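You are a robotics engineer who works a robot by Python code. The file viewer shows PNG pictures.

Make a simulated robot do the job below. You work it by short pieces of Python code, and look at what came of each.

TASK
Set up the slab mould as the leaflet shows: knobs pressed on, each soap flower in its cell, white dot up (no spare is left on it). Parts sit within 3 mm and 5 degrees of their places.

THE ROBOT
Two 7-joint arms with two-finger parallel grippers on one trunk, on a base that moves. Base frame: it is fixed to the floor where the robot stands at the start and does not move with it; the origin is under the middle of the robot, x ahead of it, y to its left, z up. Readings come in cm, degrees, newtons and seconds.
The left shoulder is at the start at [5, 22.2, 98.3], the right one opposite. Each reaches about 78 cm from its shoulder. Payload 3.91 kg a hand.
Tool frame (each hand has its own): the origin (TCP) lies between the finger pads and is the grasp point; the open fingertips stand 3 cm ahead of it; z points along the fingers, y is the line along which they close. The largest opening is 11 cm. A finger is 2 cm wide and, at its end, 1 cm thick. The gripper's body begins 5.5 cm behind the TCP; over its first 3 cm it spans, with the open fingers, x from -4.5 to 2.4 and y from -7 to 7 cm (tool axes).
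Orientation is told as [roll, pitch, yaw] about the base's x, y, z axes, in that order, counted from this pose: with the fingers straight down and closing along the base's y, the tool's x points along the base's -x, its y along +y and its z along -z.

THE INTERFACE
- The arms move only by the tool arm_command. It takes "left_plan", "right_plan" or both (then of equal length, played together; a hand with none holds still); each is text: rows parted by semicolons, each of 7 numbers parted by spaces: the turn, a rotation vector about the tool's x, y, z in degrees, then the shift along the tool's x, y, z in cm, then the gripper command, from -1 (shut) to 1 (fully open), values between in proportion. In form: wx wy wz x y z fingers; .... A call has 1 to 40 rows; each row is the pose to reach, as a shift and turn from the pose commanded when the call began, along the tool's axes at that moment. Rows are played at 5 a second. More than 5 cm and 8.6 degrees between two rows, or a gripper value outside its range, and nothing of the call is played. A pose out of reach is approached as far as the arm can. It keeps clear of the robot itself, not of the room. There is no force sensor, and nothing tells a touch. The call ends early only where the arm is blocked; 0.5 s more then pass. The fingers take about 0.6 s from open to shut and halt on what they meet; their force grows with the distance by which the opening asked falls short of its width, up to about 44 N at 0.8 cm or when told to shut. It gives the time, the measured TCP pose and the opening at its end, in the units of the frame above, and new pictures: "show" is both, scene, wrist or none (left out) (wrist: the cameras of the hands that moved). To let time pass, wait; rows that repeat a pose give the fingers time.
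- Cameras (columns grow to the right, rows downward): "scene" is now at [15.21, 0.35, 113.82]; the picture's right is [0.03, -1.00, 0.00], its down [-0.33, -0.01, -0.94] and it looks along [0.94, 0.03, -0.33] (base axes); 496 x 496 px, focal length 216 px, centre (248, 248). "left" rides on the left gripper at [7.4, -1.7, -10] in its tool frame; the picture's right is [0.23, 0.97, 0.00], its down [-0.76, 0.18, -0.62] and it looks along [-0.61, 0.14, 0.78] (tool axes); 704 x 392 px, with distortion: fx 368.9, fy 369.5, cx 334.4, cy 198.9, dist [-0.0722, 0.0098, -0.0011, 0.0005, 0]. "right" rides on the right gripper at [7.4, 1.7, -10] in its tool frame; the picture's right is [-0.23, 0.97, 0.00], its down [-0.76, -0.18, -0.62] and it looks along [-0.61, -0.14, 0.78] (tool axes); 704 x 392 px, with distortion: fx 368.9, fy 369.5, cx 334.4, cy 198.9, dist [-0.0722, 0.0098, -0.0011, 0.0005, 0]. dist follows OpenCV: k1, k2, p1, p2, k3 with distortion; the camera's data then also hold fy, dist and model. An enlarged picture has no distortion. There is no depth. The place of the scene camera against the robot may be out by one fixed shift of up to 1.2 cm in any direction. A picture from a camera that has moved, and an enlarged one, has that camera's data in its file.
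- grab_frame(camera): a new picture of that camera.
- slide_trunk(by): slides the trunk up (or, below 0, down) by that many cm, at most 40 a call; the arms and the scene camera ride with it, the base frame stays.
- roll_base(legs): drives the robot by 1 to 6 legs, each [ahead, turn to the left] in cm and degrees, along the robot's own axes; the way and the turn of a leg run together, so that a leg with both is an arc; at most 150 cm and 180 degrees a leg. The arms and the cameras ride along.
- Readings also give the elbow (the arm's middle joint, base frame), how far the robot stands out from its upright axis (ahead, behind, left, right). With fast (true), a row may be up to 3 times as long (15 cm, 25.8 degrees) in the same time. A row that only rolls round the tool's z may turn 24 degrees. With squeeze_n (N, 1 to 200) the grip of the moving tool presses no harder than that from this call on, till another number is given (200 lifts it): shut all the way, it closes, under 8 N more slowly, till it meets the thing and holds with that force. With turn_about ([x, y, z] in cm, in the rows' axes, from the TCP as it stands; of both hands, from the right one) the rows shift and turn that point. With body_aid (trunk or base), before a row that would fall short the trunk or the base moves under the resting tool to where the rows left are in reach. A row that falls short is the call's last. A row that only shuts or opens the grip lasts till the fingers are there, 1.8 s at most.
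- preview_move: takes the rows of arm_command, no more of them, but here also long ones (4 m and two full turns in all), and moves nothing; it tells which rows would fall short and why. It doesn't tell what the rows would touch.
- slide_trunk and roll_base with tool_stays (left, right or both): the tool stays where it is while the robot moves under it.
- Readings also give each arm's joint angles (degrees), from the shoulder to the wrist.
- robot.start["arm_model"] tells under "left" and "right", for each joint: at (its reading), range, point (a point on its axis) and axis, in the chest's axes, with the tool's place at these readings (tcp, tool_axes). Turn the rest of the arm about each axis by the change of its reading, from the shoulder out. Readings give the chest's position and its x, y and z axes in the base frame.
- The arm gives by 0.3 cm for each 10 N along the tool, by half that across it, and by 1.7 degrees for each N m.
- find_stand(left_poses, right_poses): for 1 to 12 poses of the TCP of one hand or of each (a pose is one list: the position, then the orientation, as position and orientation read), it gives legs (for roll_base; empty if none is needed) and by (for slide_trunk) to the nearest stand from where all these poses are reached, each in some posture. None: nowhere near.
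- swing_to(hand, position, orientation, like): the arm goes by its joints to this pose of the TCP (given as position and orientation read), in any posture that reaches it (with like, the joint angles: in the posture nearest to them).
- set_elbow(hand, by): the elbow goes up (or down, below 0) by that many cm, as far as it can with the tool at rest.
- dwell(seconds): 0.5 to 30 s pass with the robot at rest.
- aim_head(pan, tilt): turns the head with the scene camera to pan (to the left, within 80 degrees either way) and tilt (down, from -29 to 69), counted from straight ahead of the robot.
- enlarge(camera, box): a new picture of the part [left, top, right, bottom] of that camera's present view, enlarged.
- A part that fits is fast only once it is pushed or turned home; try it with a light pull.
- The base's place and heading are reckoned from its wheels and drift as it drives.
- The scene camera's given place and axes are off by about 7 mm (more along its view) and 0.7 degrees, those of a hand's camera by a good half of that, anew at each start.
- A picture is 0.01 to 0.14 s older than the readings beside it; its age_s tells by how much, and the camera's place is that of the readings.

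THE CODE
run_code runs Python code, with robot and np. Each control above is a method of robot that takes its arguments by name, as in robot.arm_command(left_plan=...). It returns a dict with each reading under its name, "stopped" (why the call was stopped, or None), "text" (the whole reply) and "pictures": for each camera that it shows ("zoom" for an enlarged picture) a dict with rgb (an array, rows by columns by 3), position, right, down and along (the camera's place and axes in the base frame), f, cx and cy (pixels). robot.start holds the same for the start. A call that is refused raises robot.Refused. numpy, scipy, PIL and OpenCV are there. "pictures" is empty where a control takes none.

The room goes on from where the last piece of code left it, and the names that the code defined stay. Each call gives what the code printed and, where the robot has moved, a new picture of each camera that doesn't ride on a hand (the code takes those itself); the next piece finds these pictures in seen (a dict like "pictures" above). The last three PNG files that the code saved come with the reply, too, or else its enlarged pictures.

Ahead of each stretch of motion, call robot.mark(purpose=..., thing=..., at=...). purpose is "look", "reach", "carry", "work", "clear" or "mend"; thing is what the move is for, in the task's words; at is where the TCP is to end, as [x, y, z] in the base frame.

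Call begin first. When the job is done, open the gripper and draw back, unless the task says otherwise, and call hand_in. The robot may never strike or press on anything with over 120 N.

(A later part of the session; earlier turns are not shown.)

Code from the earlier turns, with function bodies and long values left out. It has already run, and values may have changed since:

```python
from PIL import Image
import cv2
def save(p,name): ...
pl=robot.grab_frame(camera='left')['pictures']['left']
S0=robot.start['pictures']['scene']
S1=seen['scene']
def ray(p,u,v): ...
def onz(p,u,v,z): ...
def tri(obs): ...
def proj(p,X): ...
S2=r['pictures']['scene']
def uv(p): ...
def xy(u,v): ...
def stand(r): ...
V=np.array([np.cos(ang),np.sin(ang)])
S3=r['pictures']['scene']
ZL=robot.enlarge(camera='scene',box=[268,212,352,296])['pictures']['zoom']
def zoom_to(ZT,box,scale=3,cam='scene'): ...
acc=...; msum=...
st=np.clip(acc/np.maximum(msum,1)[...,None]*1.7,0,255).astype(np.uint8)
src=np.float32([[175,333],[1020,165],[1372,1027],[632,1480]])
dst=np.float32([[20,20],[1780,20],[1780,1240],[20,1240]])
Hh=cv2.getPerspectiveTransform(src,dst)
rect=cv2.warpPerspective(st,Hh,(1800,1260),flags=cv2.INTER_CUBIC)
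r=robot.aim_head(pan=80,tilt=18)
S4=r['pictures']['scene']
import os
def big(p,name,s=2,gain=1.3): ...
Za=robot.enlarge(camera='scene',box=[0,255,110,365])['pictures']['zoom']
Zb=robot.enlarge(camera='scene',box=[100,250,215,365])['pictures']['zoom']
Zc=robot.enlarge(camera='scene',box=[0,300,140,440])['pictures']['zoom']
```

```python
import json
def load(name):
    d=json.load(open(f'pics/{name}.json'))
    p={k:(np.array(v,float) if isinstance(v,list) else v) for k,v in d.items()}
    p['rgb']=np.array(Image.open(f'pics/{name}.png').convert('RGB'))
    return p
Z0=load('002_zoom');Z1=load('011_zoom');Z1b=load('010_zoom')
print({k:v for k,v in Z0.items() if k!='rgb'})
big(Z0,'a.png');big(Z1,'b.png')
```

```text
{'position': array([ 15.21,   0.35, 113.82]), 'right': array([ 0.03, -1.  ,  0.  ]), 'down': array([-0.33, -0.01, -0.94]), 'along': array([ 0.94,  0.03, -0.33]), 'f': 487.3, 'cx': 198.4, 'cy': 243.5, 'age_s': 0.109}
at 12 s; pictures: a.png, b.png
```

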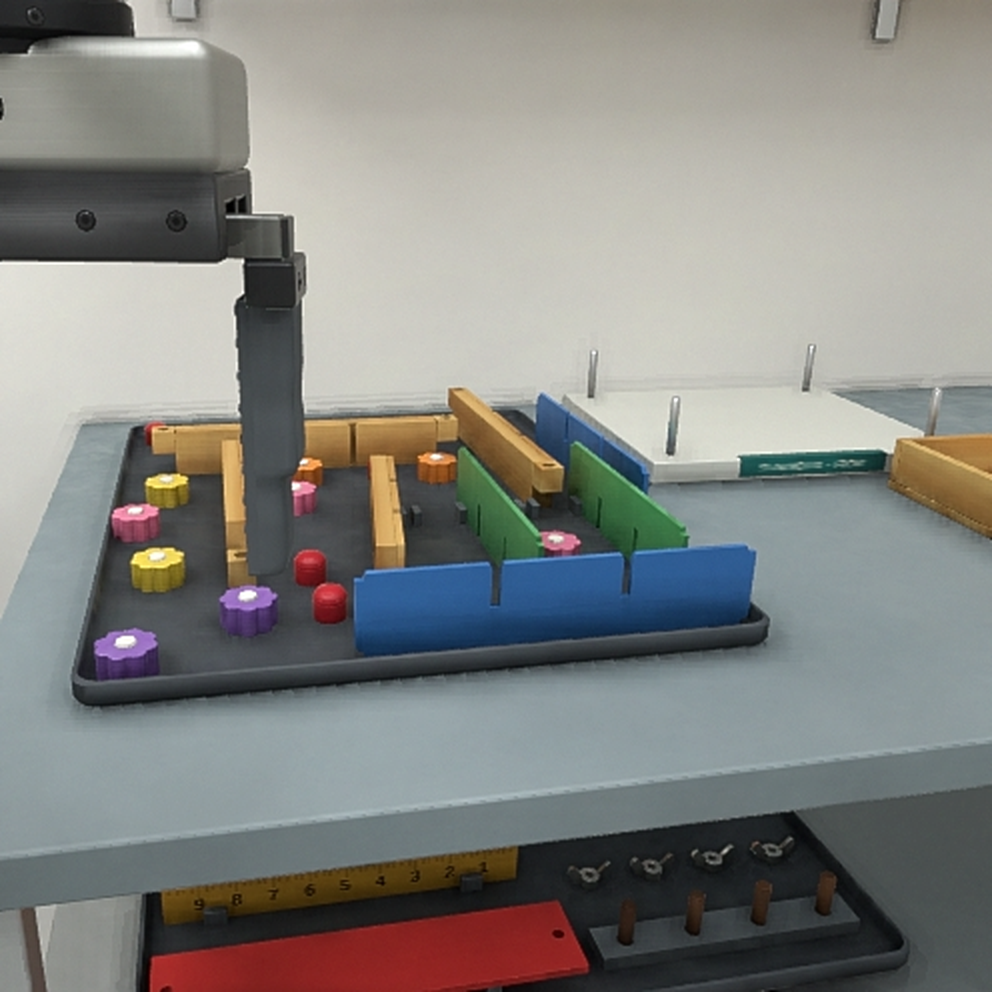

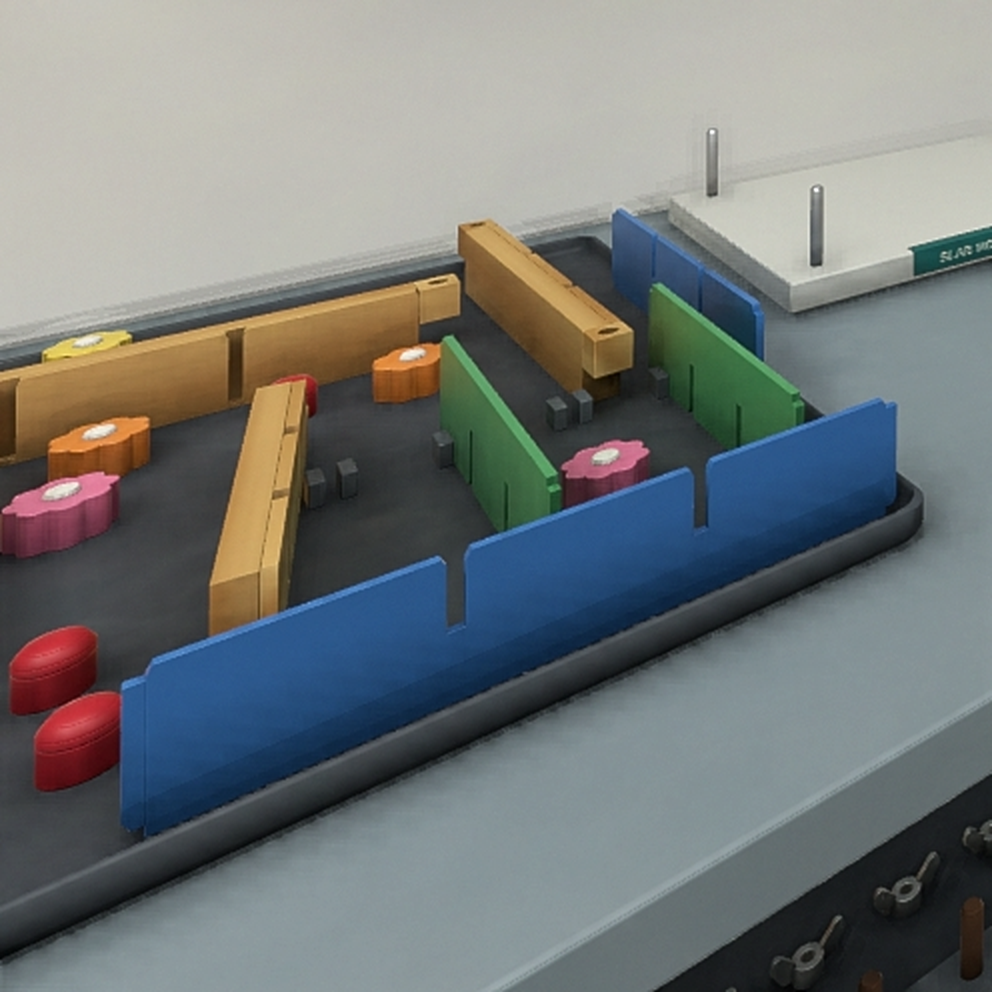

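```python
from scipy.optimize import least_squares
from scipy.spatial.transform import Rotation as Rot
h=lambda p,u,v:(p,u/2,v/2)
views=dict(Z0=Z0,Z1=Z1,Z1b=Z1b,Za=Za,Zb=Zb,Zc=Zc,S0=S0,S1=S1,S2=S2,S3=S3,S4=S4,pl=pl)
obs={
'pinBLtop':[('Z0',594,349),('Z1',712,128),('Zb',950,89)],
'pinBLfoot':[('Z0',592,397),('Z1',712.5,194),('Zb',954,193)],
'pinFLtop':[('Z0',675,396),('Z1',817,185),('Zb',936,296)],
'pinFLfoot':[('Z0',671,453),('Z1',817,264)],
'pinBRtop':[('Z0',811,344),('Z1b',683,202)],
'orange2':[('Z0',436,456),('Z1',412,355),('Zb',346,443)],
'pink3':[('Z0',557,536),('Z1',606,456),('Zb',288,830),('Zc',944,327)],
'pink2':[('Z1',61,489),('Za',752,557),('Zc',590,119)],
'orange1':[('Z1',99,432),('Za',891,444),('Zc',700,31)],
'yellow2':[('Z0',166,478),('Za',451,522),('Zc',354,92)],
'pink1':[('Z0',135,510),('Za',196,676),('Zc',154,211)],
'yellow1':[('Z0',157,555),('Zc',0,395)],
'purple2':[('Z0',248,595),('Zc',5,577)],
'purple1':[('Z0',126,641),('pl',345*2,258*2),('S2',158*2,34*2)],
'b1slotL':[('Z0',496,604),('Z1',456,627),('Zc',465,660)],
'b1slotR':[('Z0',626,592),('Z1',700,529),('Zc',820,611)],
'L2front':[('Z0',547,464),('Z1',609,330),('Zb',472,536)],
'L2back':[('Z1',475,224),('Zb',587,201)],
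'L1right':[('Z1',438,282),('Zb',432,320)],
'yellow3':[('Z1',88,341),('Zb',149,279)],
'benchFL':[('S0',275,666),('S2',228,198),('pl',878,280)],
'benchBL':[('Z0',82,424),('Za',642,227)],
'bracket':[('Z0',884,40),('S1',378,470),('S4',580,355),('S3',252,379)],
}
moved={'Za','Zb','Zc','S3','S4'}
names=list(obs)
def corr(k,x):
    p=dict(views[k]);R=np.stack([p['right'],p['down'],p['along']],1);pos=np.array(p['position'],float)
    if k=='pl':
        pos=pos+R@x[12:15];R=R@Rot.from_rotvec(np.radians(x[15:18])).as_matrix()
    else:
        pos=pos+R@x[0:3];R=R@Rot.from_rotvec(np.radians(x[3:6])).as_matrix()
        Rb=Rot.from_euler('z',-79.1 if k in moved else 0,degrees=True).as_matrix()
        pos=pos+Rb@x[6:9]
        if k in moved:
            Rd=Rot.from_euler('z',x[11],degrees=True).as_matrix();c=np.array([26.4,-32.2,0])
            pos=c+Rd@(pos-c)+np.array([x[9],x[10],0]);R=Rd@R
    p['position']=pos;p['right'],p['down'],p['along']=R.T
    return p
sig=np.array([.35,.35,.6,.45,.45,.45,.5,.5,.5,.5,.5,.5,.25,.25,.35,.3,.3,.3])
def res(x):
    cams={k:corr(k,x) for k in views};out=[x[:18]/sig]
    for i,n in enumerate(names):
        X=x[18+3*i:21+3*i]
        for k,u,v in obs[n]:
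            out.append((proj(cams[k],X)[0]-[u/2,v/2])/0.8)
    fl=[x[20+3*names.index(n)] for n in ('orange1','orange2','pink1','pink2','pink3','yellow1','yellow2','yellow3','purple1','purple2')]
    out.append((np.array(fl)-np.mean(fl))/0.05)
    return np.concatenate(out)
x0=np.concatenate([np.zeros(18)]+[tri([(views[k],u/2,v/2) for k,u,v in obs[n]])[0] for n in names])
s=least_squares(res,x0,loss='soft_l1');xb=s.x
print(xb[:18],np.sqrt(np.mean(s.fun**2)))
P={n:xb[18+3*i:21+3*i] for i,n in enumerate(names)}
for n in names: print(n,P[n],uv(P[n]))
CB={k:corr(k,xb) for k in views}
```

```text
[ 0.02  0.58 -0.82  0.19  0.19 -0.38  0.14  0.01  0.15  0.35 -0.03  1.63  0.1  -0.08 -0.02  0.07  0.09 -0.02] 0.45812963477902907
pinBLtop [116.81 -17.52  93.44] [52.47 61.51]
pinBLfoot [116.45 -17.55  88.42] [52.43 61.15]
pinFLtop [ 96.58 -21.28  93.48] [51.77 40.95]
pinFLfoot [ 95.71 -21.17  88.63] [51.47 40.12]
pinBRtop [122.67 -42.36  93.22] [78.   61.85]
orange2 [93.88 -0.84 88.57] [31.23 42.74]
pink3 [75.89 -8.81 88.6 ] [35.11 23.44]
pink2 [85.62 10.27 88.59] [18.6  37.08]
orange1 [91.69 10.4  88.57] [19.79 43.03]
yellow2 [86.83 20.65 88.58] [ 8.72 40.5 ]
pink1 [79.8  21.12 88.58] [ 6.75 33.74]
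yellow1 [71.94 17.35 88.56] [ 8.72 25.26]
purple2 [66.26 10.47 88.56] [14.21 18.22]
purple1 [60.21 15.94 88.57] [ 7.56 13.5 ]
b1slotL [64.02 -3.92 89.38] [27.77 12.92]
b1slotR [ 65.67 -11.49  89.4 ] [35.52 12.89]
L2front [85.72 -9.34 90.67] [37.76 32.93]
L2back [110.19  -3.07  90.51] [36.94 58.18]
L1right [99.1  -1.67 90.61] [33.16 47.65]
yellow3 [105.72  13.71  88.57] [19.59 57.44]
benchFL [45.77 21.16 85.94] [-0.66  0.53]
benchBL [111.1   35.82  86.13] [-0.83 67.48]
bracket [130.19 -48.25 124.63] [85.37 67.92]
at 12 s; pictures: none, as the robot has not moved
```

```python
for n,k,u,v,z in [('hamperBL foot','Z0',891/2,488/2,86),('hamperBL top','Z0',897/2,438/2,90.5),('hamperFL foot','S4',321,419,86),('hamperFL foot','S3',181,437,86),('hamperFR foot','S3',322,318,86),('hamperFL','S0',437,288,86),
                  ('baseFL','Z1',793/2,312/2,86),('baseFL','Z1b',182,277,86),('baseBL top','Zb',903/2,181/2,88.3),('baseBR top','Z0',825/2,390/2,88.3),('trayFR','Z0',768/2,640/2,86),('trayFL','Z0',75/2,705/2,86),('trayBR','Zb',768/2,232/2,87.2),
                  ('edge','S4',496,390,86),('edge','S4',270,432+25,86),('edge','S3',381,278,86),('edge','S3',130,496,86),('edge','S0',496,283,86),('pinFR top','Z0',937/2,387/2,93.35)]:
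    X=onz(CB[k],u,v,z);print(n,k,X,uv(X))
AM=robot.start['arm_model']
def fk(q,side='left',full=False):
    m=AM[side];R=np.eye(3);t=np.zeros(3);pts=[];axs=[]
    for i in range(7):
        a=np.array(m['axis'][i]);a=a/np.linalg.norm(a);p=np.array(m['point'][i])
        pts.append(R@p+t);axs.append(R@a)
        Ri=Rot.from_rotvec(a*np.radians(q[i]-m['at'][i])).as_matrix()
        t=R@(p-Ri@p)+t;R=R@Ri
    T=R@np.array(m['tool_axes']).T;x=R@np.array(m['tcp'])+t
    return (x,T,np.array(pts),np.array(axs)) if full else (x,T)
for e in (2,10,20,30,40,60):
    q=np.array(AM['left']['at']);q[3]=e
    x,T,pts,axs=fk(q,full=True);print(e,np.linalg.norm(pts[5]-pts[1]),np.linalg.norm(x-pts[5]))
print(fk(AM['left']['at'])[1])
```

```text
hamperBL foot Z0 [ 95.07 -40.16  86.  ] [69.87 35.38]
hamperBL top Z0 [ 95.05 -39.87  90.5 ] [69.59 35.43]
hamperFL foot S4 [ 64.19 -46.81  86.  ] [69.69  3.8 ]
hamperFL foot S3 [ 64.08 -46.6   86.  ] [69.46  3.73]
hamperFR foot S3 [ 74.49 -93.8   86.  ] [117.79   3.69]
hamperFL S0 [ 64.71 -46.84  86.  ] [69.83  4.3 ]
baseFL Z1 [ 95.31 -19.71  86.  ] [49.96 40.04]
baseFL Z1b [ 94.91 -19.69  86.  ] [49.85 39.66]
baseBL top Zb [117.94 -14.82  88.3 ] [50.09 63.2 ]
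baseBR top Z0 [121.51 -44.21  88.3 ] [79.55 60.33]
trayFR Z0 [ 66.8  -20.42  86.  ] [44.49 12.05]
trayFL Z0 [58.02 18.22 86.  ] [ 4.86 11.85]
trayBR Zb [114.4  -9.4  87.2] [44.03 60.91]
edge S4 [ 71.04 -81.67  86.  ] [105.2    2.94]
edge S4 [ 58.62 -38.04  86.  ] [59.92  0.26]
edge S3 [  81.67 -143.87   86.  ] [168.23  -0.14]
edge S3 [ 60.63 -39.01  86.  ] [61.3   2.01]
edge S0 [ 68.16 -65.06  86.  ] [88.36  3.72]
pinFR top Z0 [102.   -46.06  93.35] [77.14 40.88]
2 58.61491590614582 19.000013157890184
10 58.680072271209795 19.000013157890184
20 58.35969916414879 19.000013157890184
30 57.59529723719613 19.000013157890173
40 56.39268906925604 19.00001315789018
60 52.71276769214553 19.00001315789018
[[-1. -0.  0.]
 [-0.  1. -0.]
 [-0. -0. -1.]]
at 12 s; pictures: none, as the robot has not moved
```

```python
R0=np.diag([-1.,1,-1])
def Rori(o): return Rot.from_euler('xyz',o,degrees=True).as_matrix()@R0
def ori(R): return Rot.from_matrix(R@R0).as_euler('xyz',degrees=True)
ST={}
def upd(r):
    for k,v in r.items():
        if k not in('pictures','text','stopped'): ST[k]=v
    return r
upd(r)
def pose(side='left'): return np.array(ST[side+'_position'],float),Rori(ST[side+'_orientation'])
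def rows_for(path,side='left',base=None):
    p0,Rr=base if base is not None else pose(side);out=[]
    for p,R,g in path:
        w=np.degrees(Rot.from_matrix(Rr.T@R).as_rotvec());s=Rr.T@(np.array(p)-p0)
        out.append(' '.join(f'{a:.3f}' for a in list(w)+list(s)+[g]))
    return '; '.join(out)
print(ST)
robot.mark(purpose='look',thing='gap between the base and the bench',at=ST['right_position'])
plan='; '.join(f'0 0 {-a} 0 0 0 1' for a in (15,38,61,84,107,120))
print(robot.preview_move(right_plan=plan)['text'])
r=upd(robot.arm_command(right_plan=plan,show='wrist'))
print(r['text'],r['stopped'])
PR1=r['pictures']['right'];big(PR1,'a.png',2,1.1)
```

```text
{'clock': 12.1, 'left_position': [43.47, -68.47, 115.64], 'left_orientation': [0.1, -0.1, -79.0], 'left_opening': 10.99, 'left_joint angles': [118.0, 25.8, -76.1, 87.8, -63.4, 115.2, -108.7], 'left_elbow': [65.18, -54.19, 121.75], 'right_position': [11.51, -69.37, 116.61], 'right_orientation': [0.0, -0.1, -79.2], 'right_opening': 10.98, 'right_joint angles': [131.8, 49.6, -87.9, 102.5, -53.5, 115.3, -118.1], 'right_elbow': [-12.13, -60.12, 121.91], 'trunk travel left (down, up)': [-32.5, 15.8], 'robot x, y, heading': [26.4, -32.23, -79.1], 'stands out': [43.7, 29.3, 40.2, 49.9], 'chest position': [26.52, -31.83, 108.4], 'chest axes': [[0.1887, -0.982, 0.0], [0.982, 0.1887, 0.0], [0.0, 0.0, 1.0]], 'head pan, tilt': [79.9, 17.9]}
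right hand would fall short: row 3, 4, 5, 6 (row 3: joint 6, 7 at its end (1 is at the shoulder); short by 0.1 cm and 6.0 degrees; another posture of the arm reaches the last pose; with body_aid the robot looks for a place from which the rows are in reach)
clock: 13.1
left_position: [43.48, -68.46, 115.65]
left_orientation: [0.1, -0.1, -79.0]
left_opening: 10.99
left_joint angles: [118.0, 25.8, -76.1, 87.7, -63.3, 115.2, -108.8]
left_elbow: [65.18, -54.19, 121.75]
right_position: [11.62, -69.19, 116.47]
right_orientation: [0.1, -0.1, -24.3]
right_opening: 10.98
right_joint angles: [131.8, 49.6, -87.9, 102.5, -53.3, 115.2, -172.8]
right_elbow: [-12.41, -60.24, 122.22]
right hand out of reach, approached as far as the arm can: row 3 (row 3: joint 6, 7 at its end (1 is at the shoulder); short by 0.1 cm and 6.0 degrees)
right joints allow a turn about the tool's z of: [360.0, 0.0]
trunk travel left (down, up): [-32.5, 15.8]
robot x, y, heading: [26.4, -32.23, -79.1]
stands out: [43.7, 29.3, 40.2, 49.9]
chest position: [26.52, -31.83, 108.35]
chest axes: [[0.1887, -0.982, 0.0], [0.982, 0.1887, 0.0], [0.0, 0.0, 1.0]]
head pan, tilt: [80.0, 17.9] None
at 13 s; pictures: scene, a.png
```

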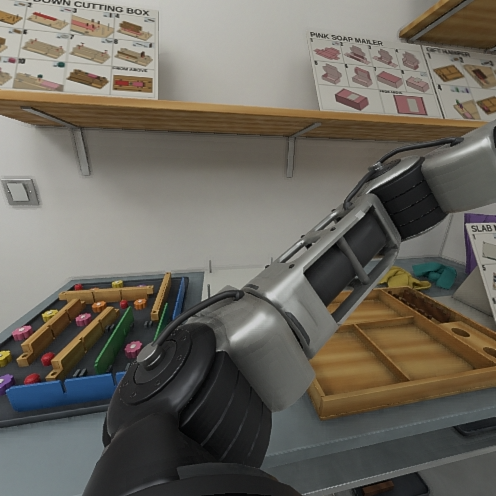

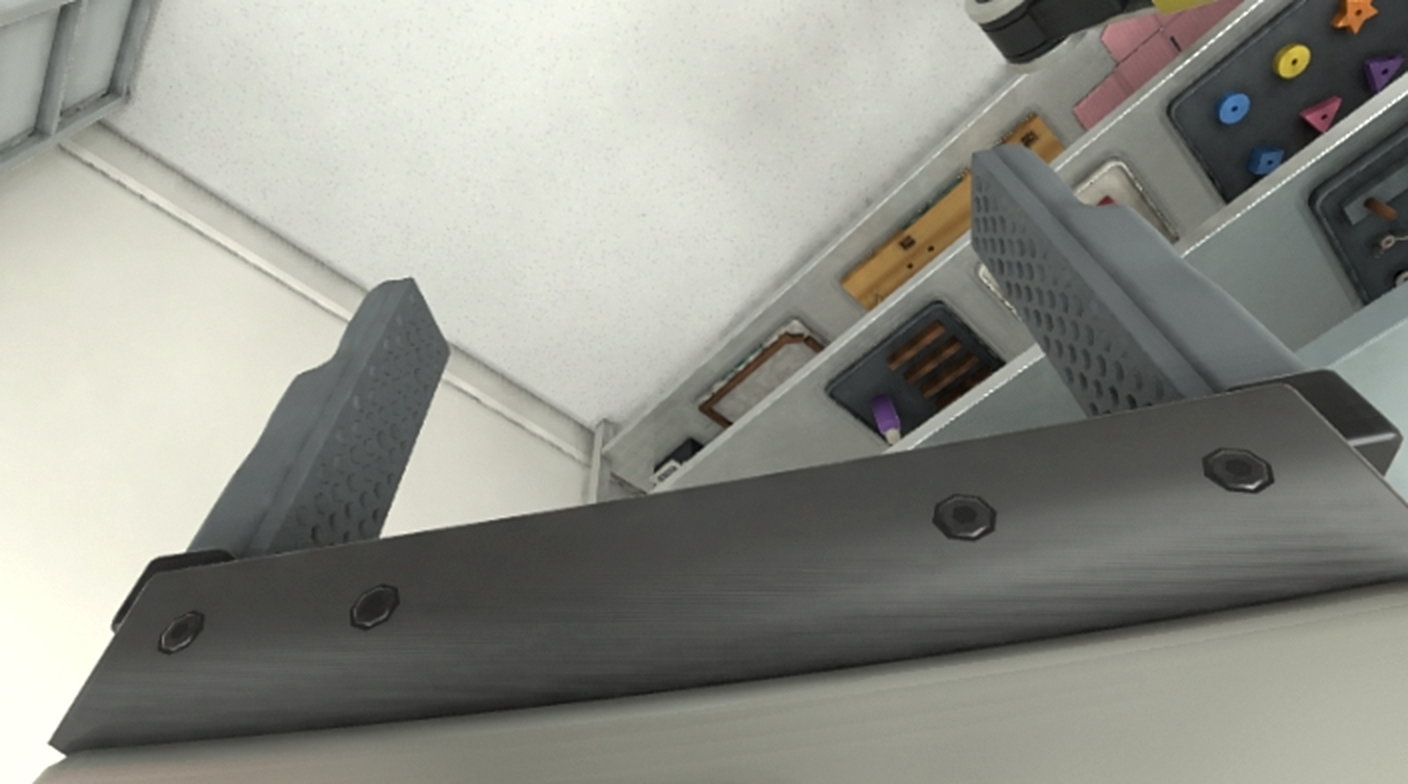

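```python
Zr=robot.enlarge(camera='right',box=[460,0,640,100])['pictures']['zoom'];big(Zr,'a.png',2,1.2)
def rob(X):
    x,y,hh=ST['robot x, y, heading'];d=np.array(X[:2])-[x,y];c,s_=np.cos(np.radians(hh)),np.sin(np.radians(hh))
    return np.array([c*d[0]+s_*d[1],-s_*d[0]+c*d[1]])
for n,u,v in [('wheel',1020,64),('wheel2',968,10),('wheel3',1080,35),('yellow',1160,12),('yellow2',1215,0)]:
    print(n,[ (z,rob(onz(PR1,u/2,v/2,z))) for z in (0,8,16,24,32)])
for n,u,v,z in [('legfoot',605,422,0),('shelf',605,455,10),('shelf',1020,75,10),('top',900,452,86),('top',1300,350,86)]:
    X=onz(PR1,u/2,v/2,z);print(n,rob(X),uv(X))
```

```text
wheel [(0, array([12.23, 37.34])), (8, array([13.22, 33.3 ])), (16, array([14.2 , 29.26])), (24, array([15.19, 25.22])), (32, array([16.17, 21.18]))]
wheel2 [(0, array([13.35, 24.08])), (8, array([14.26, 20.88])), (16, array([15.18, 17.68])), (24, array([16.09, 14.48])), (32, array([17.01, 11.28]))]
wheel3 [(0, array([ 2.83, 40.68])), (8, array([ 4.41, 36.43])), (16, array([ 5.99, 32.18])), (24, array([ 7.57, 27.93])), (32, array([ 9.15, 23.68]))]
yellow [(0, array([-8.23, 47.16])), (8, array([-5.95, 42.5 ])), (16, array([-3.67, 37.84])), (24, array([-1.39, 33.18])), (32, array([ 0.89, 28.52]))]
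yellow2 [(0, array([-15.52,  52.09])), (8, array([-12.78,  47.12])), (16, array([-10.04,  42.15])), (24, array([-7.3 , 37.18])), (32, array([-4.56, 32.21]))]
legfoot [117.99  34.73] [166.18   1.48]
shelf [118.18  35.72] [166.4    2.47]
shelf [14.37 33.7 ] [62.58  3.34]
top [44.3  11.53] [ 91.88 -19.65]
top [19.27 25.42] [67.25 -5.06]
at 13 s; pictures: a.png
```

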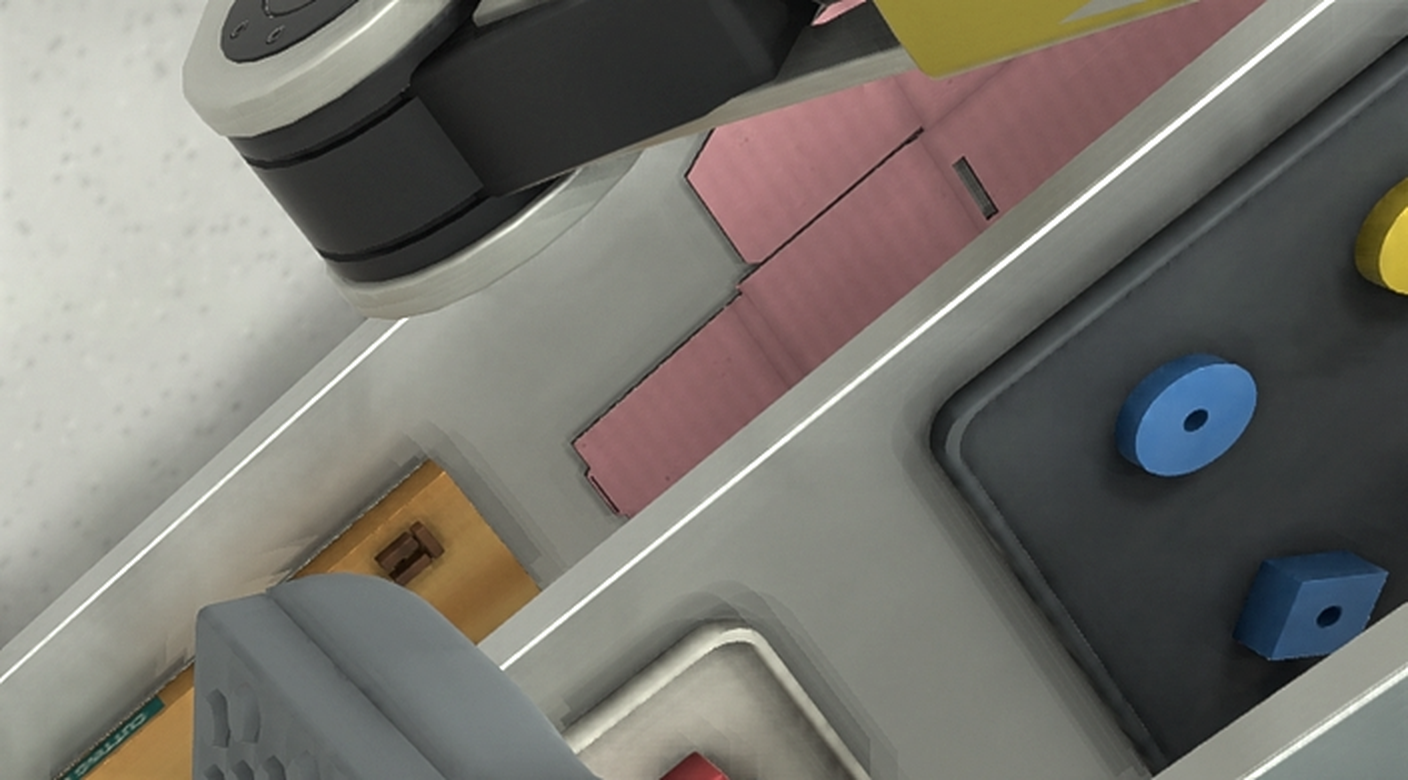

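```python
from scipy.spatial.transform import Slerp
def seg(p0,R0_,p1,R1,g0=None,g1=None,n=None,dp=4.0,da=7.5):
    a=np.degrees(Rot.from_matrix(R0_.T@R1).magnitude());d=np.linalg.norm(np.array(p1)-p0)
    if n is None: n=max(1,int(np.ceil(max(d/dp,a/da))))
    sl=Slerp([0,1],Rot.from_matrix([R0_,R1]))
    return [(np.array(p0)+(np.array(p1)-p0)*t,sl(t).as_matrix(),g0+(g1-g0)*t) for t in np.arange(1,n+1)/n]
p,R=pose('right')
for tilt,dz,yw in [(28,-12,8),(-28,-12,8)]:
    R1=R@Rot.from_euler('ZY',[yw,tilt],degrees=True).as_matrix()
    w=p-19*R[:,2]+np.array([0,0,dz]);p1=w+19*R1[:,2]
    plan=rows_for(seg(p,R,p1,R1,1,1),'right')
    print(tilt,rob(p1),p1,R1[:,2],robot.preview_move(right_plan=plan))
```

```text
28 [ 27.39 -28.01] [  4.08 -64.43 106.68] [-0.39  0.25 -0.88] {'stopped': None, 'text': 'every row is in reach', 'every row is in reach': '', 'pictures': {}}
-28 [ 39.61 -15.01] [ 19.15 -73.96 106.71] [ 0.4  -0.25 -0.88] {'stopped': None, 'text': 'every row is in reach', 'every row is in reach': '', 'pictures': {}}
at 13 s; pictures: scene
```

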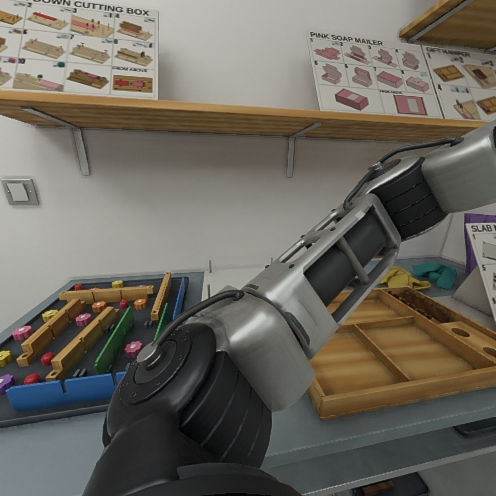

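```python
R1=R@Rot.from_euler('ZY',[8,28],degrees=True).as_matrix()
w=p-19*R[:,2]+np.array([0,0,-12]);p1=w+19*R1[:,2]
robot.mark(purpose='look',thing='gap between the base and the bench',at=[float(a) for a in p1])
r=upd(robot.arm_command(right_plan=rows_for(seg(p,R,p1,R1,1,1),'right'),show='wrist'))
print(r['text'])
PR2=r['pictures']['right'];big(PR2,'a.png',2,1.1)
```

```text
clock: 14.3
left_position: [43.49, -68.48, 115.63]
left_orientation: [0.1, -0.1, -79.0]
left_opening: 10.99
left_joint angles: [118.0, 25.8, -76.1, 87.7, -63.4, 115.2, -108.7]
left_elbow: [65.18, -54.19, 121.75]
right_position: [3.97, -64.39, 106.62]
right_orientation: [0.3, 28.1, -32.1]
right_opening: 10.98
right_joint angles: [145.8, 53.2, -123.3, 120.2, -51.1, 115.3, -169.0]
right_elbow: [-14.35, -56.98, 123.63]
right joints allow a turn about the tool's z of: [350.0, 0.0]
trunk travel left (down, up): [-32.5, 15.8]
robot x, y, heading: [26.4, -32.23, -79.1]
stands out: [43.7, 29.3, 40.2, 52.0]
chest position: [26.52, -31.84, 108.36]
chest axes: [[0.1887, -0.982, -0.0001], [0.982, 0.1887, 0.0], [0.0, -0.0001, 1.0]]
head pan, tilt: [80.0, 17.9]
at 14 s; pictures: scene, a.png
```

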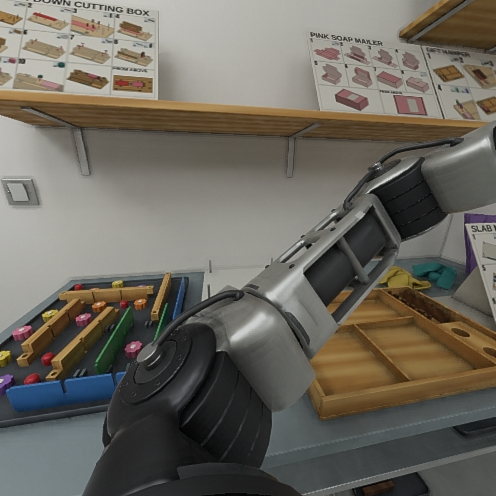

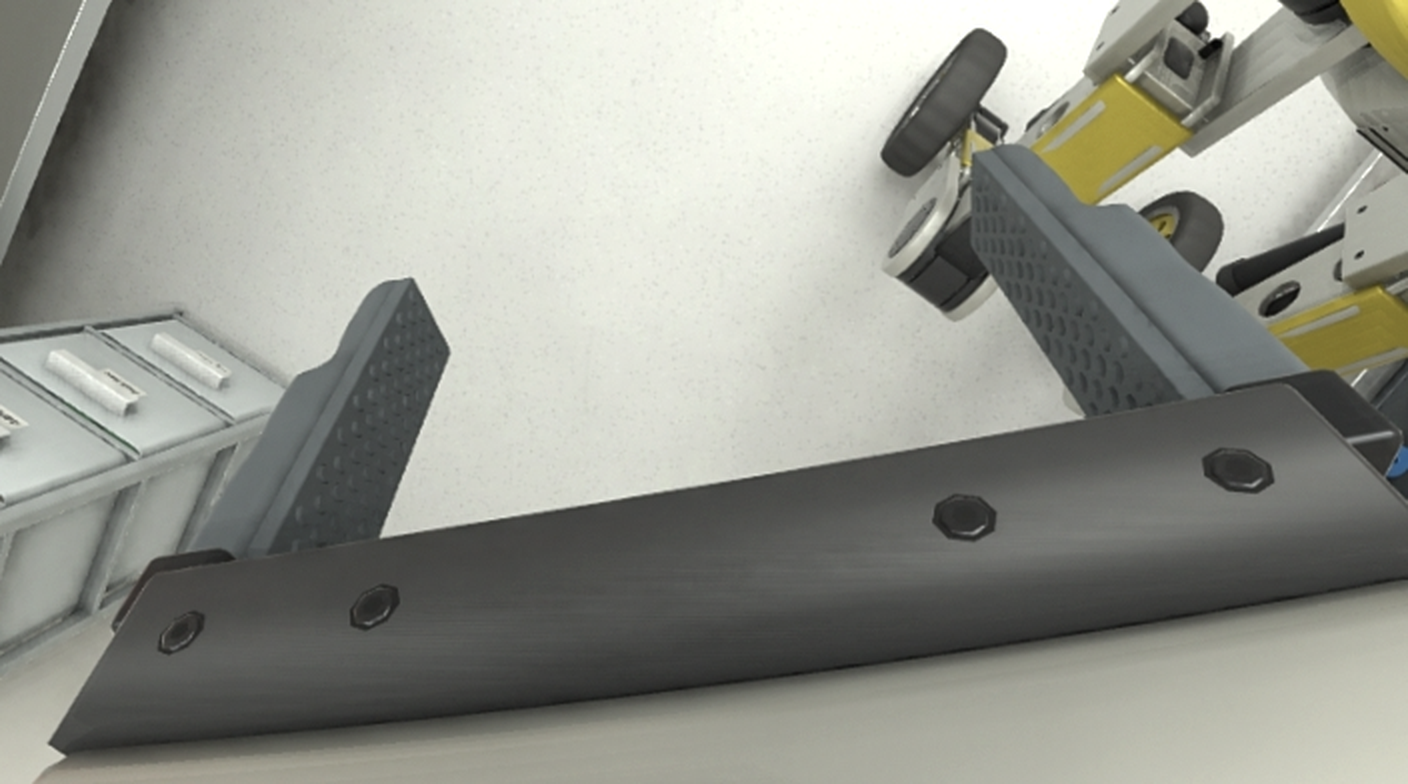

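```python
Zr=robot.enlarge(camera='right',box=[420,0,704,200])['pictures']['zoom'];big(Zr,'a.png',2,1.0)
for n,u,v in [('Rwheel front outer',883,160),('Rwheel rear outer',968,35),('Rwheel rear inner',1003,45),('R knee outer',885,265),('R knee inner',960,320),('Lwheel hub',1163,228),('Lwheel rear',1195,193),('Rthigh outer',1035,150),('Rhip',1088,68),('Rhip2',1118,3)]:
    print(n,[ (z,rob(onz(PR2,u/2,v/2,z))) for z in (0,10,20,30,40,50,60,70)])
print('L knee from PR1',[ (z,rob(onz(PR1,510,32,z))) for z in (30,35,40,45,50)])
for n,u,v,z in [('cab',180,314,0),('cab',285,385,0),('left thing',60,200,0),('left thing',110,20,0)]:
    X=onz(PR2,u/2,v/2,z);print(n,rob(X),uv(X))
```

```text
Rwheel front outer [(0, array([  1.41, -19.52])), (10, array([  3.39, -20.25])), (20, array([  5.37, -20.98])), (30, array([  7.35, -21.72])), (40, array([  9.33, -22.45])), (50, array([ 11.31, -23.18])), (60, array([ 13.29, -23.91])), (70, array([ 15.27, -24.65]))]
Rwheel rear outer [(0, array([-20.22, -20.3 ])), (10, array([-16.43, -20.97])), (20, array([-12.63, -21.64])), (30, array([ -8.83, -22.3 ])), (40, array([ -5.04, -22.97])), (50, array([ -1.24, -23.64])), (60, array([  2.55, -24.3 ])), (70, array([  6.35, -24.97]))]
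Rwheel rear inner [(0, array([-22.06, -15.21])), (10, array([-18.11, -16.3 ])), (20, array([-14.16, -17.4 ])), (30, array([-10.21, -18.49])), (40, array([ -6.26, -19.59])), (50, array([ -2.31, -20.68])), (60, array([  1.64, -21.78])), (70, array([  5.59, -22.87]))]
R knee outer [(0, array([13.79, -9.54])), (10, array([ 14.73, -11.11])), (20, array([ 15.67, -12.68])), (30, array([ 16.61, -14.25])), (40, array([ 17.55, -15.82])), (50, array([ 18.49, -17.39])), (60, array([ 19.43, -18.96])), (70, array([ 20.37, -20.53]))]
R knee inner [(0, array([13.7 ,  5.21])), (10, array([14.65,  2.4 ])), (20, array([15.6 , -0.41])), (30, array([16.55, -3.22])), (40, array([17.49, -6.03])), (50, array([18.44, -8.84])), (60, array([ 19.39, -11.64])), (70, array([ 20.34, -14.45]))]
Lwheel hub [(0, array([-15.44,  21.33])), (10, array([-12.04,  17.17])), (20, array([-8.65, 13.  ])), (30, array([-5.25,  8.84])), (40, array([-1.86,  4.68])), (50, array([1.53, 0.52])), (60, array([ 4.93, -3.65])), (70, array([ 8.32, -7.81]))]
Lwheel rear [(0, array([-22.25,  21.82])), (10, array([-18.29,  17.61])), (20, array([-14.32,  13.41])), (30, array([-10.35,   9.21])), (40, array([-6.39,  5.  ])), (50, array([-2.42,  0.8 ])), (60, array([ 1.55, -3.4 ])), (70, array([ 5.51, -7.61]))]
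Rthigh outer [(0, array([-12.96,  -1.82])), (10, array([-9.78, -4.04])), (20, array([-6.59, -6.26])), (30, array([-3.4 , -8.48])), (40, array([ -0.22, -10.7 ])), (50, array([  2.97, -12.91])), (60, array([  6.16, -15.13])), (70, array([  9.34, -17.35]))]
Rhip [(0, array([-26.75,  -2.95])), (10, array([-22.41,  -5.07])), (20, array([-18.07,  -7.19])), (30, array([-13.72,  -9.32])), (40, array([ -9.38, -11.44])), (50, array([ -5.03, -13.57])), (60, array([ -0.69, -15.69])), (70, array([  3.66, -17.82]))]
Rhip2 [(0, array([-36.47,  -5.21])), (10, array([-31.31,  -7.14])), (20, array([-26.15,  -9.08])), (30, array([-20.99, -11.01])), (40, array([-15.83, -12.94])), (50, array([-10.67, -14.88])), (60, array([ -5.51, -16.81])), (70, array([ -0.35, -18.75]))]
L knee from PR1 [(30, array([15.93, 22.19])), (35, array([16.54, 19.67])), (40, array([17.16, 17.15])), (45, array([17.78, 14.62])), (50, array([18.39, 12.1 ]))]
cab [  91.02 -104.77] [ 135.33 -137.21]
cab [ 89.98 -81.44] [ 134.94 -113.86]
left thing [  87.19 -135.19] [ 130.65 -167.52]
left thing [  54.49 -140.64] [  97.81 -172.05]
at 14 s; pictures: a.png
```

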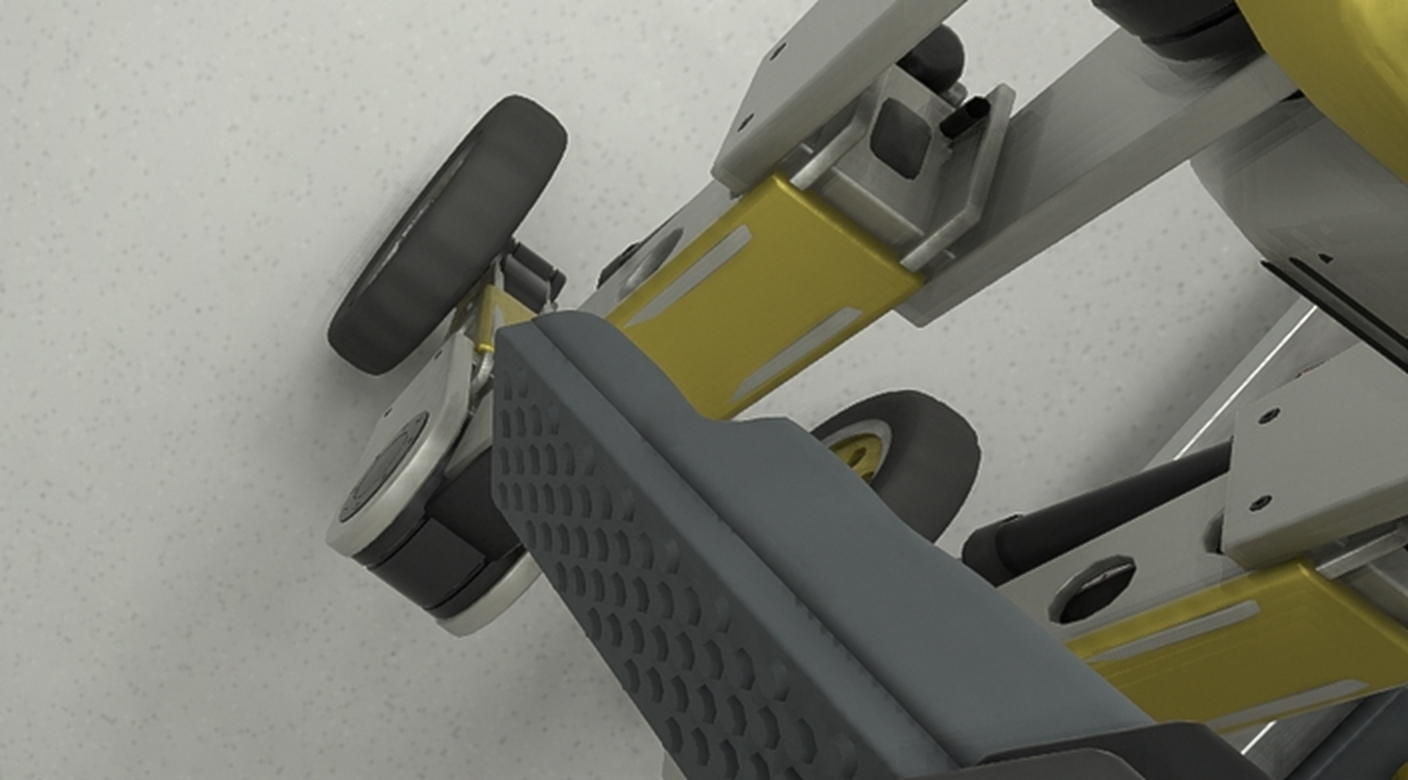

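```python
def corr_scene(p,x=None):
    x=xb if x is None else x
    p=dict(p);R=np.stack([p['right'],p['down'],p['along']],1);pos=np.array(p['position'],float)
    pos=pos+R@x[0:3];R=R@Rot.from_rotvec(np.radians(x[3:6])).as_matrix()
    pos=pos+Rot.from_euler('z',ST['robot x, y, heading'][2],degrees=True).as_matrix()@x[6:9]
    p['position']=pos;p['right'],p['down'],p['along']=R.T
    return p
def crop(p,box,s,name,gain=1.3):
    a=np.clip(p['rgb'].astype(float)*gain,0,255).astype(np.uint8)
    Image.fromarray(a).crop(box).resize(((box[2]-box[0])*s,(box[3]-box[1])*s),Image.BICUBIC).save(name)
crop(S2,(100,80,260,280),5,'a.png')
crop(S4,(240,330,496,496),5,'b.png')
crop(S3,(100,250,400,496),4,'c.png')
```

```text
at 14 s; pictures: a.png, b.png, c.png
```

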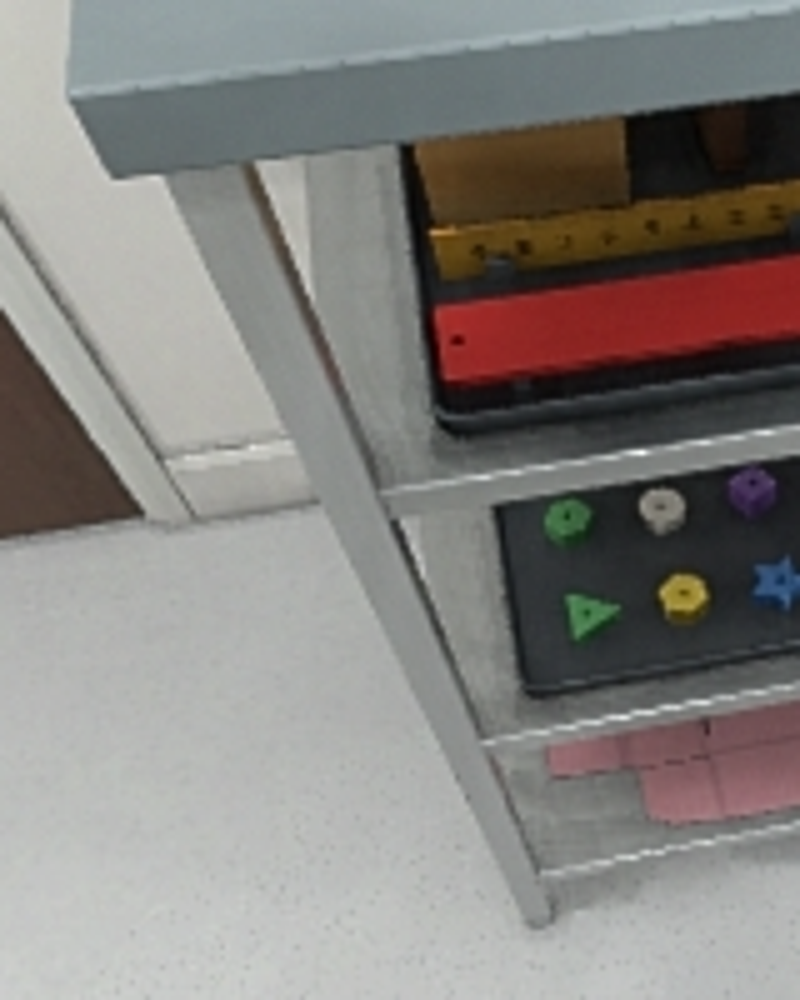

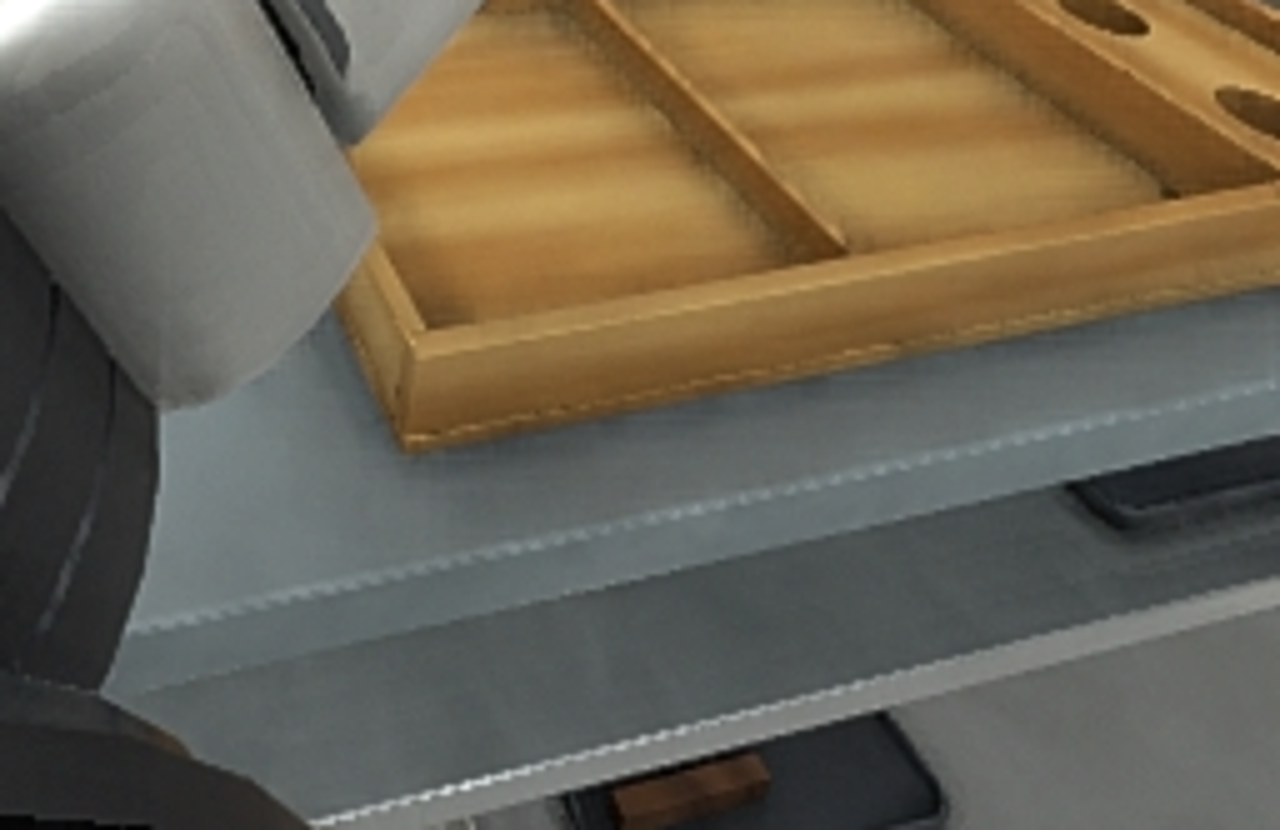

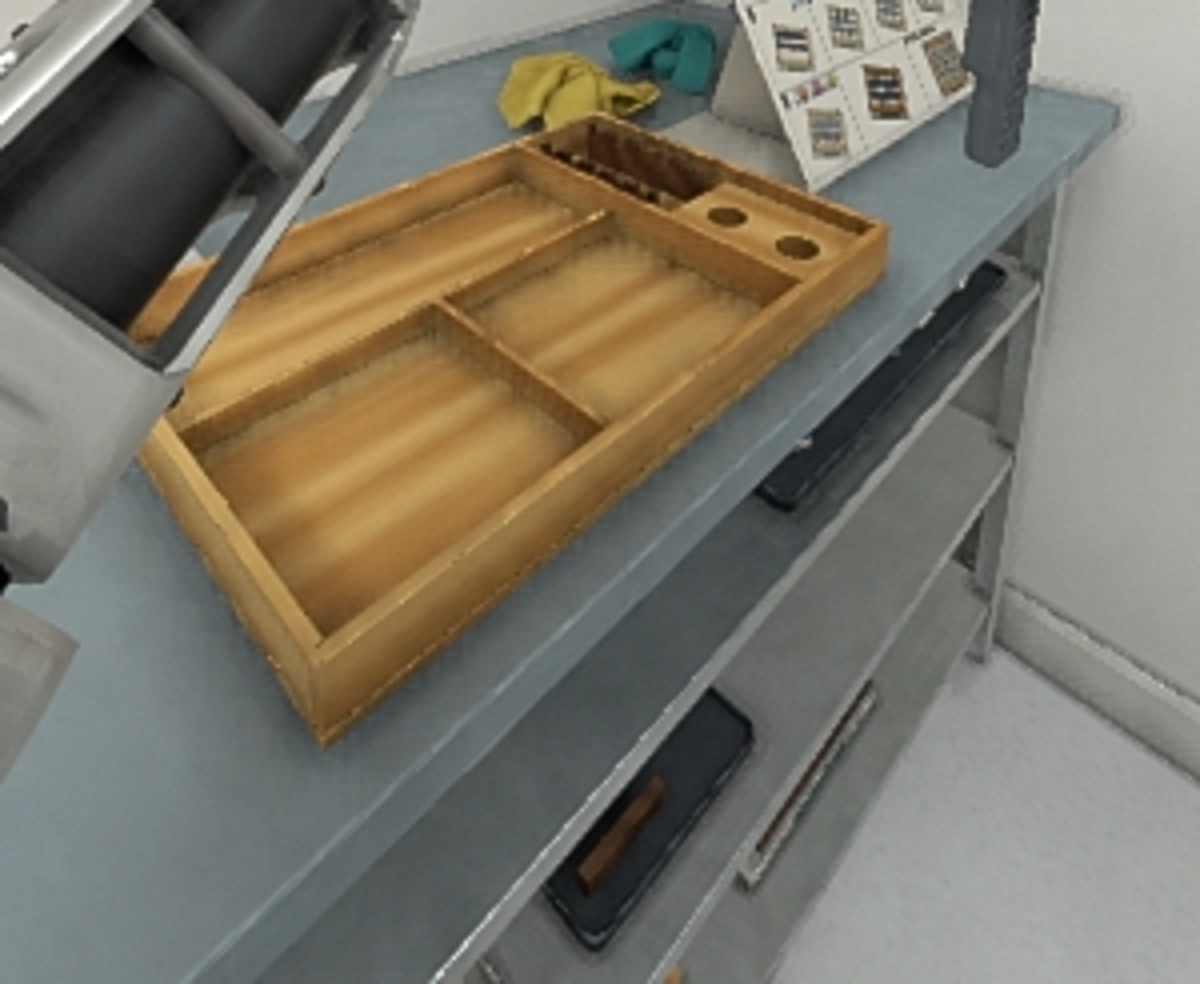

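```python
c2=CB['S2']
f1=onz(c2,100+530/5,80+928/5,0);f2=onz(c2,100+552/5,80+923/5,0);tc=onz(c2,100+70/5,80+97/5,86)
print('foot',uv(f1),uv(f2),'top corner',uv(tc))
# heights of shelves: intersect with the plane of the legs' front
def onplane(p,u,v,n,d):
    o,dd=ray(p,u,v);return o+dd*(d-n@o)/(n@dd)
n3=np.array([*V,0])
for nm,(u,v) in dict(legtop=(245,165),s1=(385,494),s2=(484,745),s3=(543,877)).items():
    X=onplane(c2,100+u/5,80+v/5,n3,n3@f2);print(nm,uv(X),X[2])
c3,c4=corr_scene(S3),corr_scene(S4)
for nm,c,u,v,z in [('top',c4,240+130/5,330+632/5,86),('top',c4,240+1275/5,330+385/5,86),('top',c3,100+190/4,250+978/4,86),('top',c3,100+1120/4,250+106/4,86),('foot',c3,100+985/4,250+662/4,0)]:
    print(nm,rob(onz(c,u,v,z)))
for z in (12,14,16):
    print(z,'low shelf',rob(onz(c3,100+775/4,250+980/4,z)),rob(onz(c3,100+985/4,250+605/4,z)),'PR1',rob(onz(PR1,605/2,455/2,z)),rob(onz(PR1,1020/2,70/2,z)),'PR2',rob(onz(Zr,1315/2,305/2,z)),rob(onz(Zr,1175/2,455/2,z)))
print('pins',[rob(tri([(corr_scene(Zb),u/2,v/2)]+[(dict(corr_scene(Zb),position=corr_scene(Zb)['position']),u/2,v/2)])[0]) if False else rob(onz(corr_scene(Zb),u/2,v/2,93.4)) for u,v in ((950,89),(936,296))])
```

```text
foot [-0.2   4.85] [2.14 4.92] top corner [-0.6   0.35]
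legtop [2.69 4.92] 80.53301269037966
s1 [2.9  4.92] 63.01567445365669
s2 [2.68 4.92] 36.9288237288296
s3 [3.08 4.92] 11.8214444040143
top [12.01 30.02]
top [53.6  29.98]
top [15.6  30.14]
top [122.6   30.25]
foot [119.49  34.27]
12 low shelf [63.73 33.97] [117.09  34.8 ] PR1 [116.63  34.65] [14.2  32.03] PR2 [-36.68  33.84] [-24.04  33.71]
14 low shelf [62.8 33.5] [115.21  34.31] PR1 [115.08  33.58] [14.43 31.01] PR2 [-35.53  32.69] [-23.12  32.56]
16 low shelf [61.86 33.03] [113.32  33.83] PR1 [113.53  32.51] [14.67 29.99] PR2 [-34.38  31.53] [-22.21  31.4 ]
pins [array([ 5.15, 91.16]), array([ 4.43, 70.69])]
at 14 s; pictures: none, as the robot has not moved
```

```python
def Rz(a): return Rot.from_euler('z',a,degrees=True).as_matrix()
def r2w(p):
    x,y,hh=ST['robot x, y, heading'];return Rz(hh)@np.array(p,float)+[x,y,0]
def go(path,side='left',show=None,check=True,base=None,**kw):
    plan=rows_for(path,side,base)
    if check:
        t=robot.preview_move(**{side+'_plan':plan})['text']
        if 'every row is in reach' not in t:
            print('PREVIEW:',t);return None
    a={side+'_plan':plan};a.update(kw)
    if show:a['show']=show
    r=upd(robot.arm_command(**a))
    if r['stopped']:print('STOPPED',r['stopped'])
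    extra=[l for l in r['text'].split('\n') if ('reach' in l or 'block' in l or 'short' in l)]
    if extra:print(extra)
    return r
def status(side='left'):
    print({k:ST[k] for k in ('clock',side+'_position',side+'_orientation',side+'_opening',side+'_joint angles',side+'_elbow','robot x, y, heading','chest position')})
p,R=pose();hh=ST['robot x, y, heading'][2]
p1=r2w([34,25,113.5])
n=22
ts=np.arange(1,n+1)/n
path=[(p+(p1-p)*t,Rz(180*t)@R,1) for t in ts]
robot.mark(purpose='look',thing='gap between the base and the bench',at=[float(a) for a in p1])
r=go(path,show='wrist')
if r:
    status();G1=r['pictures']['left'];big(G1,'a.png',2,1.1)
```

```text
{'clock': 19.0, 'left_position': [57.46, -60.92, 113.48], 'left_orientation': [0.4, 0.1, 101.3], 'left_opening': 10.99, 'left_joint angles': [154.4, 52.0, -122.0, 106.6, -49.0, 101.2, 48.2], 'left_elbow': [73.15, -37.68, 125.79], 'robot x, y, heading': [26.4, -32.22, -79.1], 'chest position': [26.53, -31.83, 108.37]}
at 19 s; pictures: scene, a.png
```

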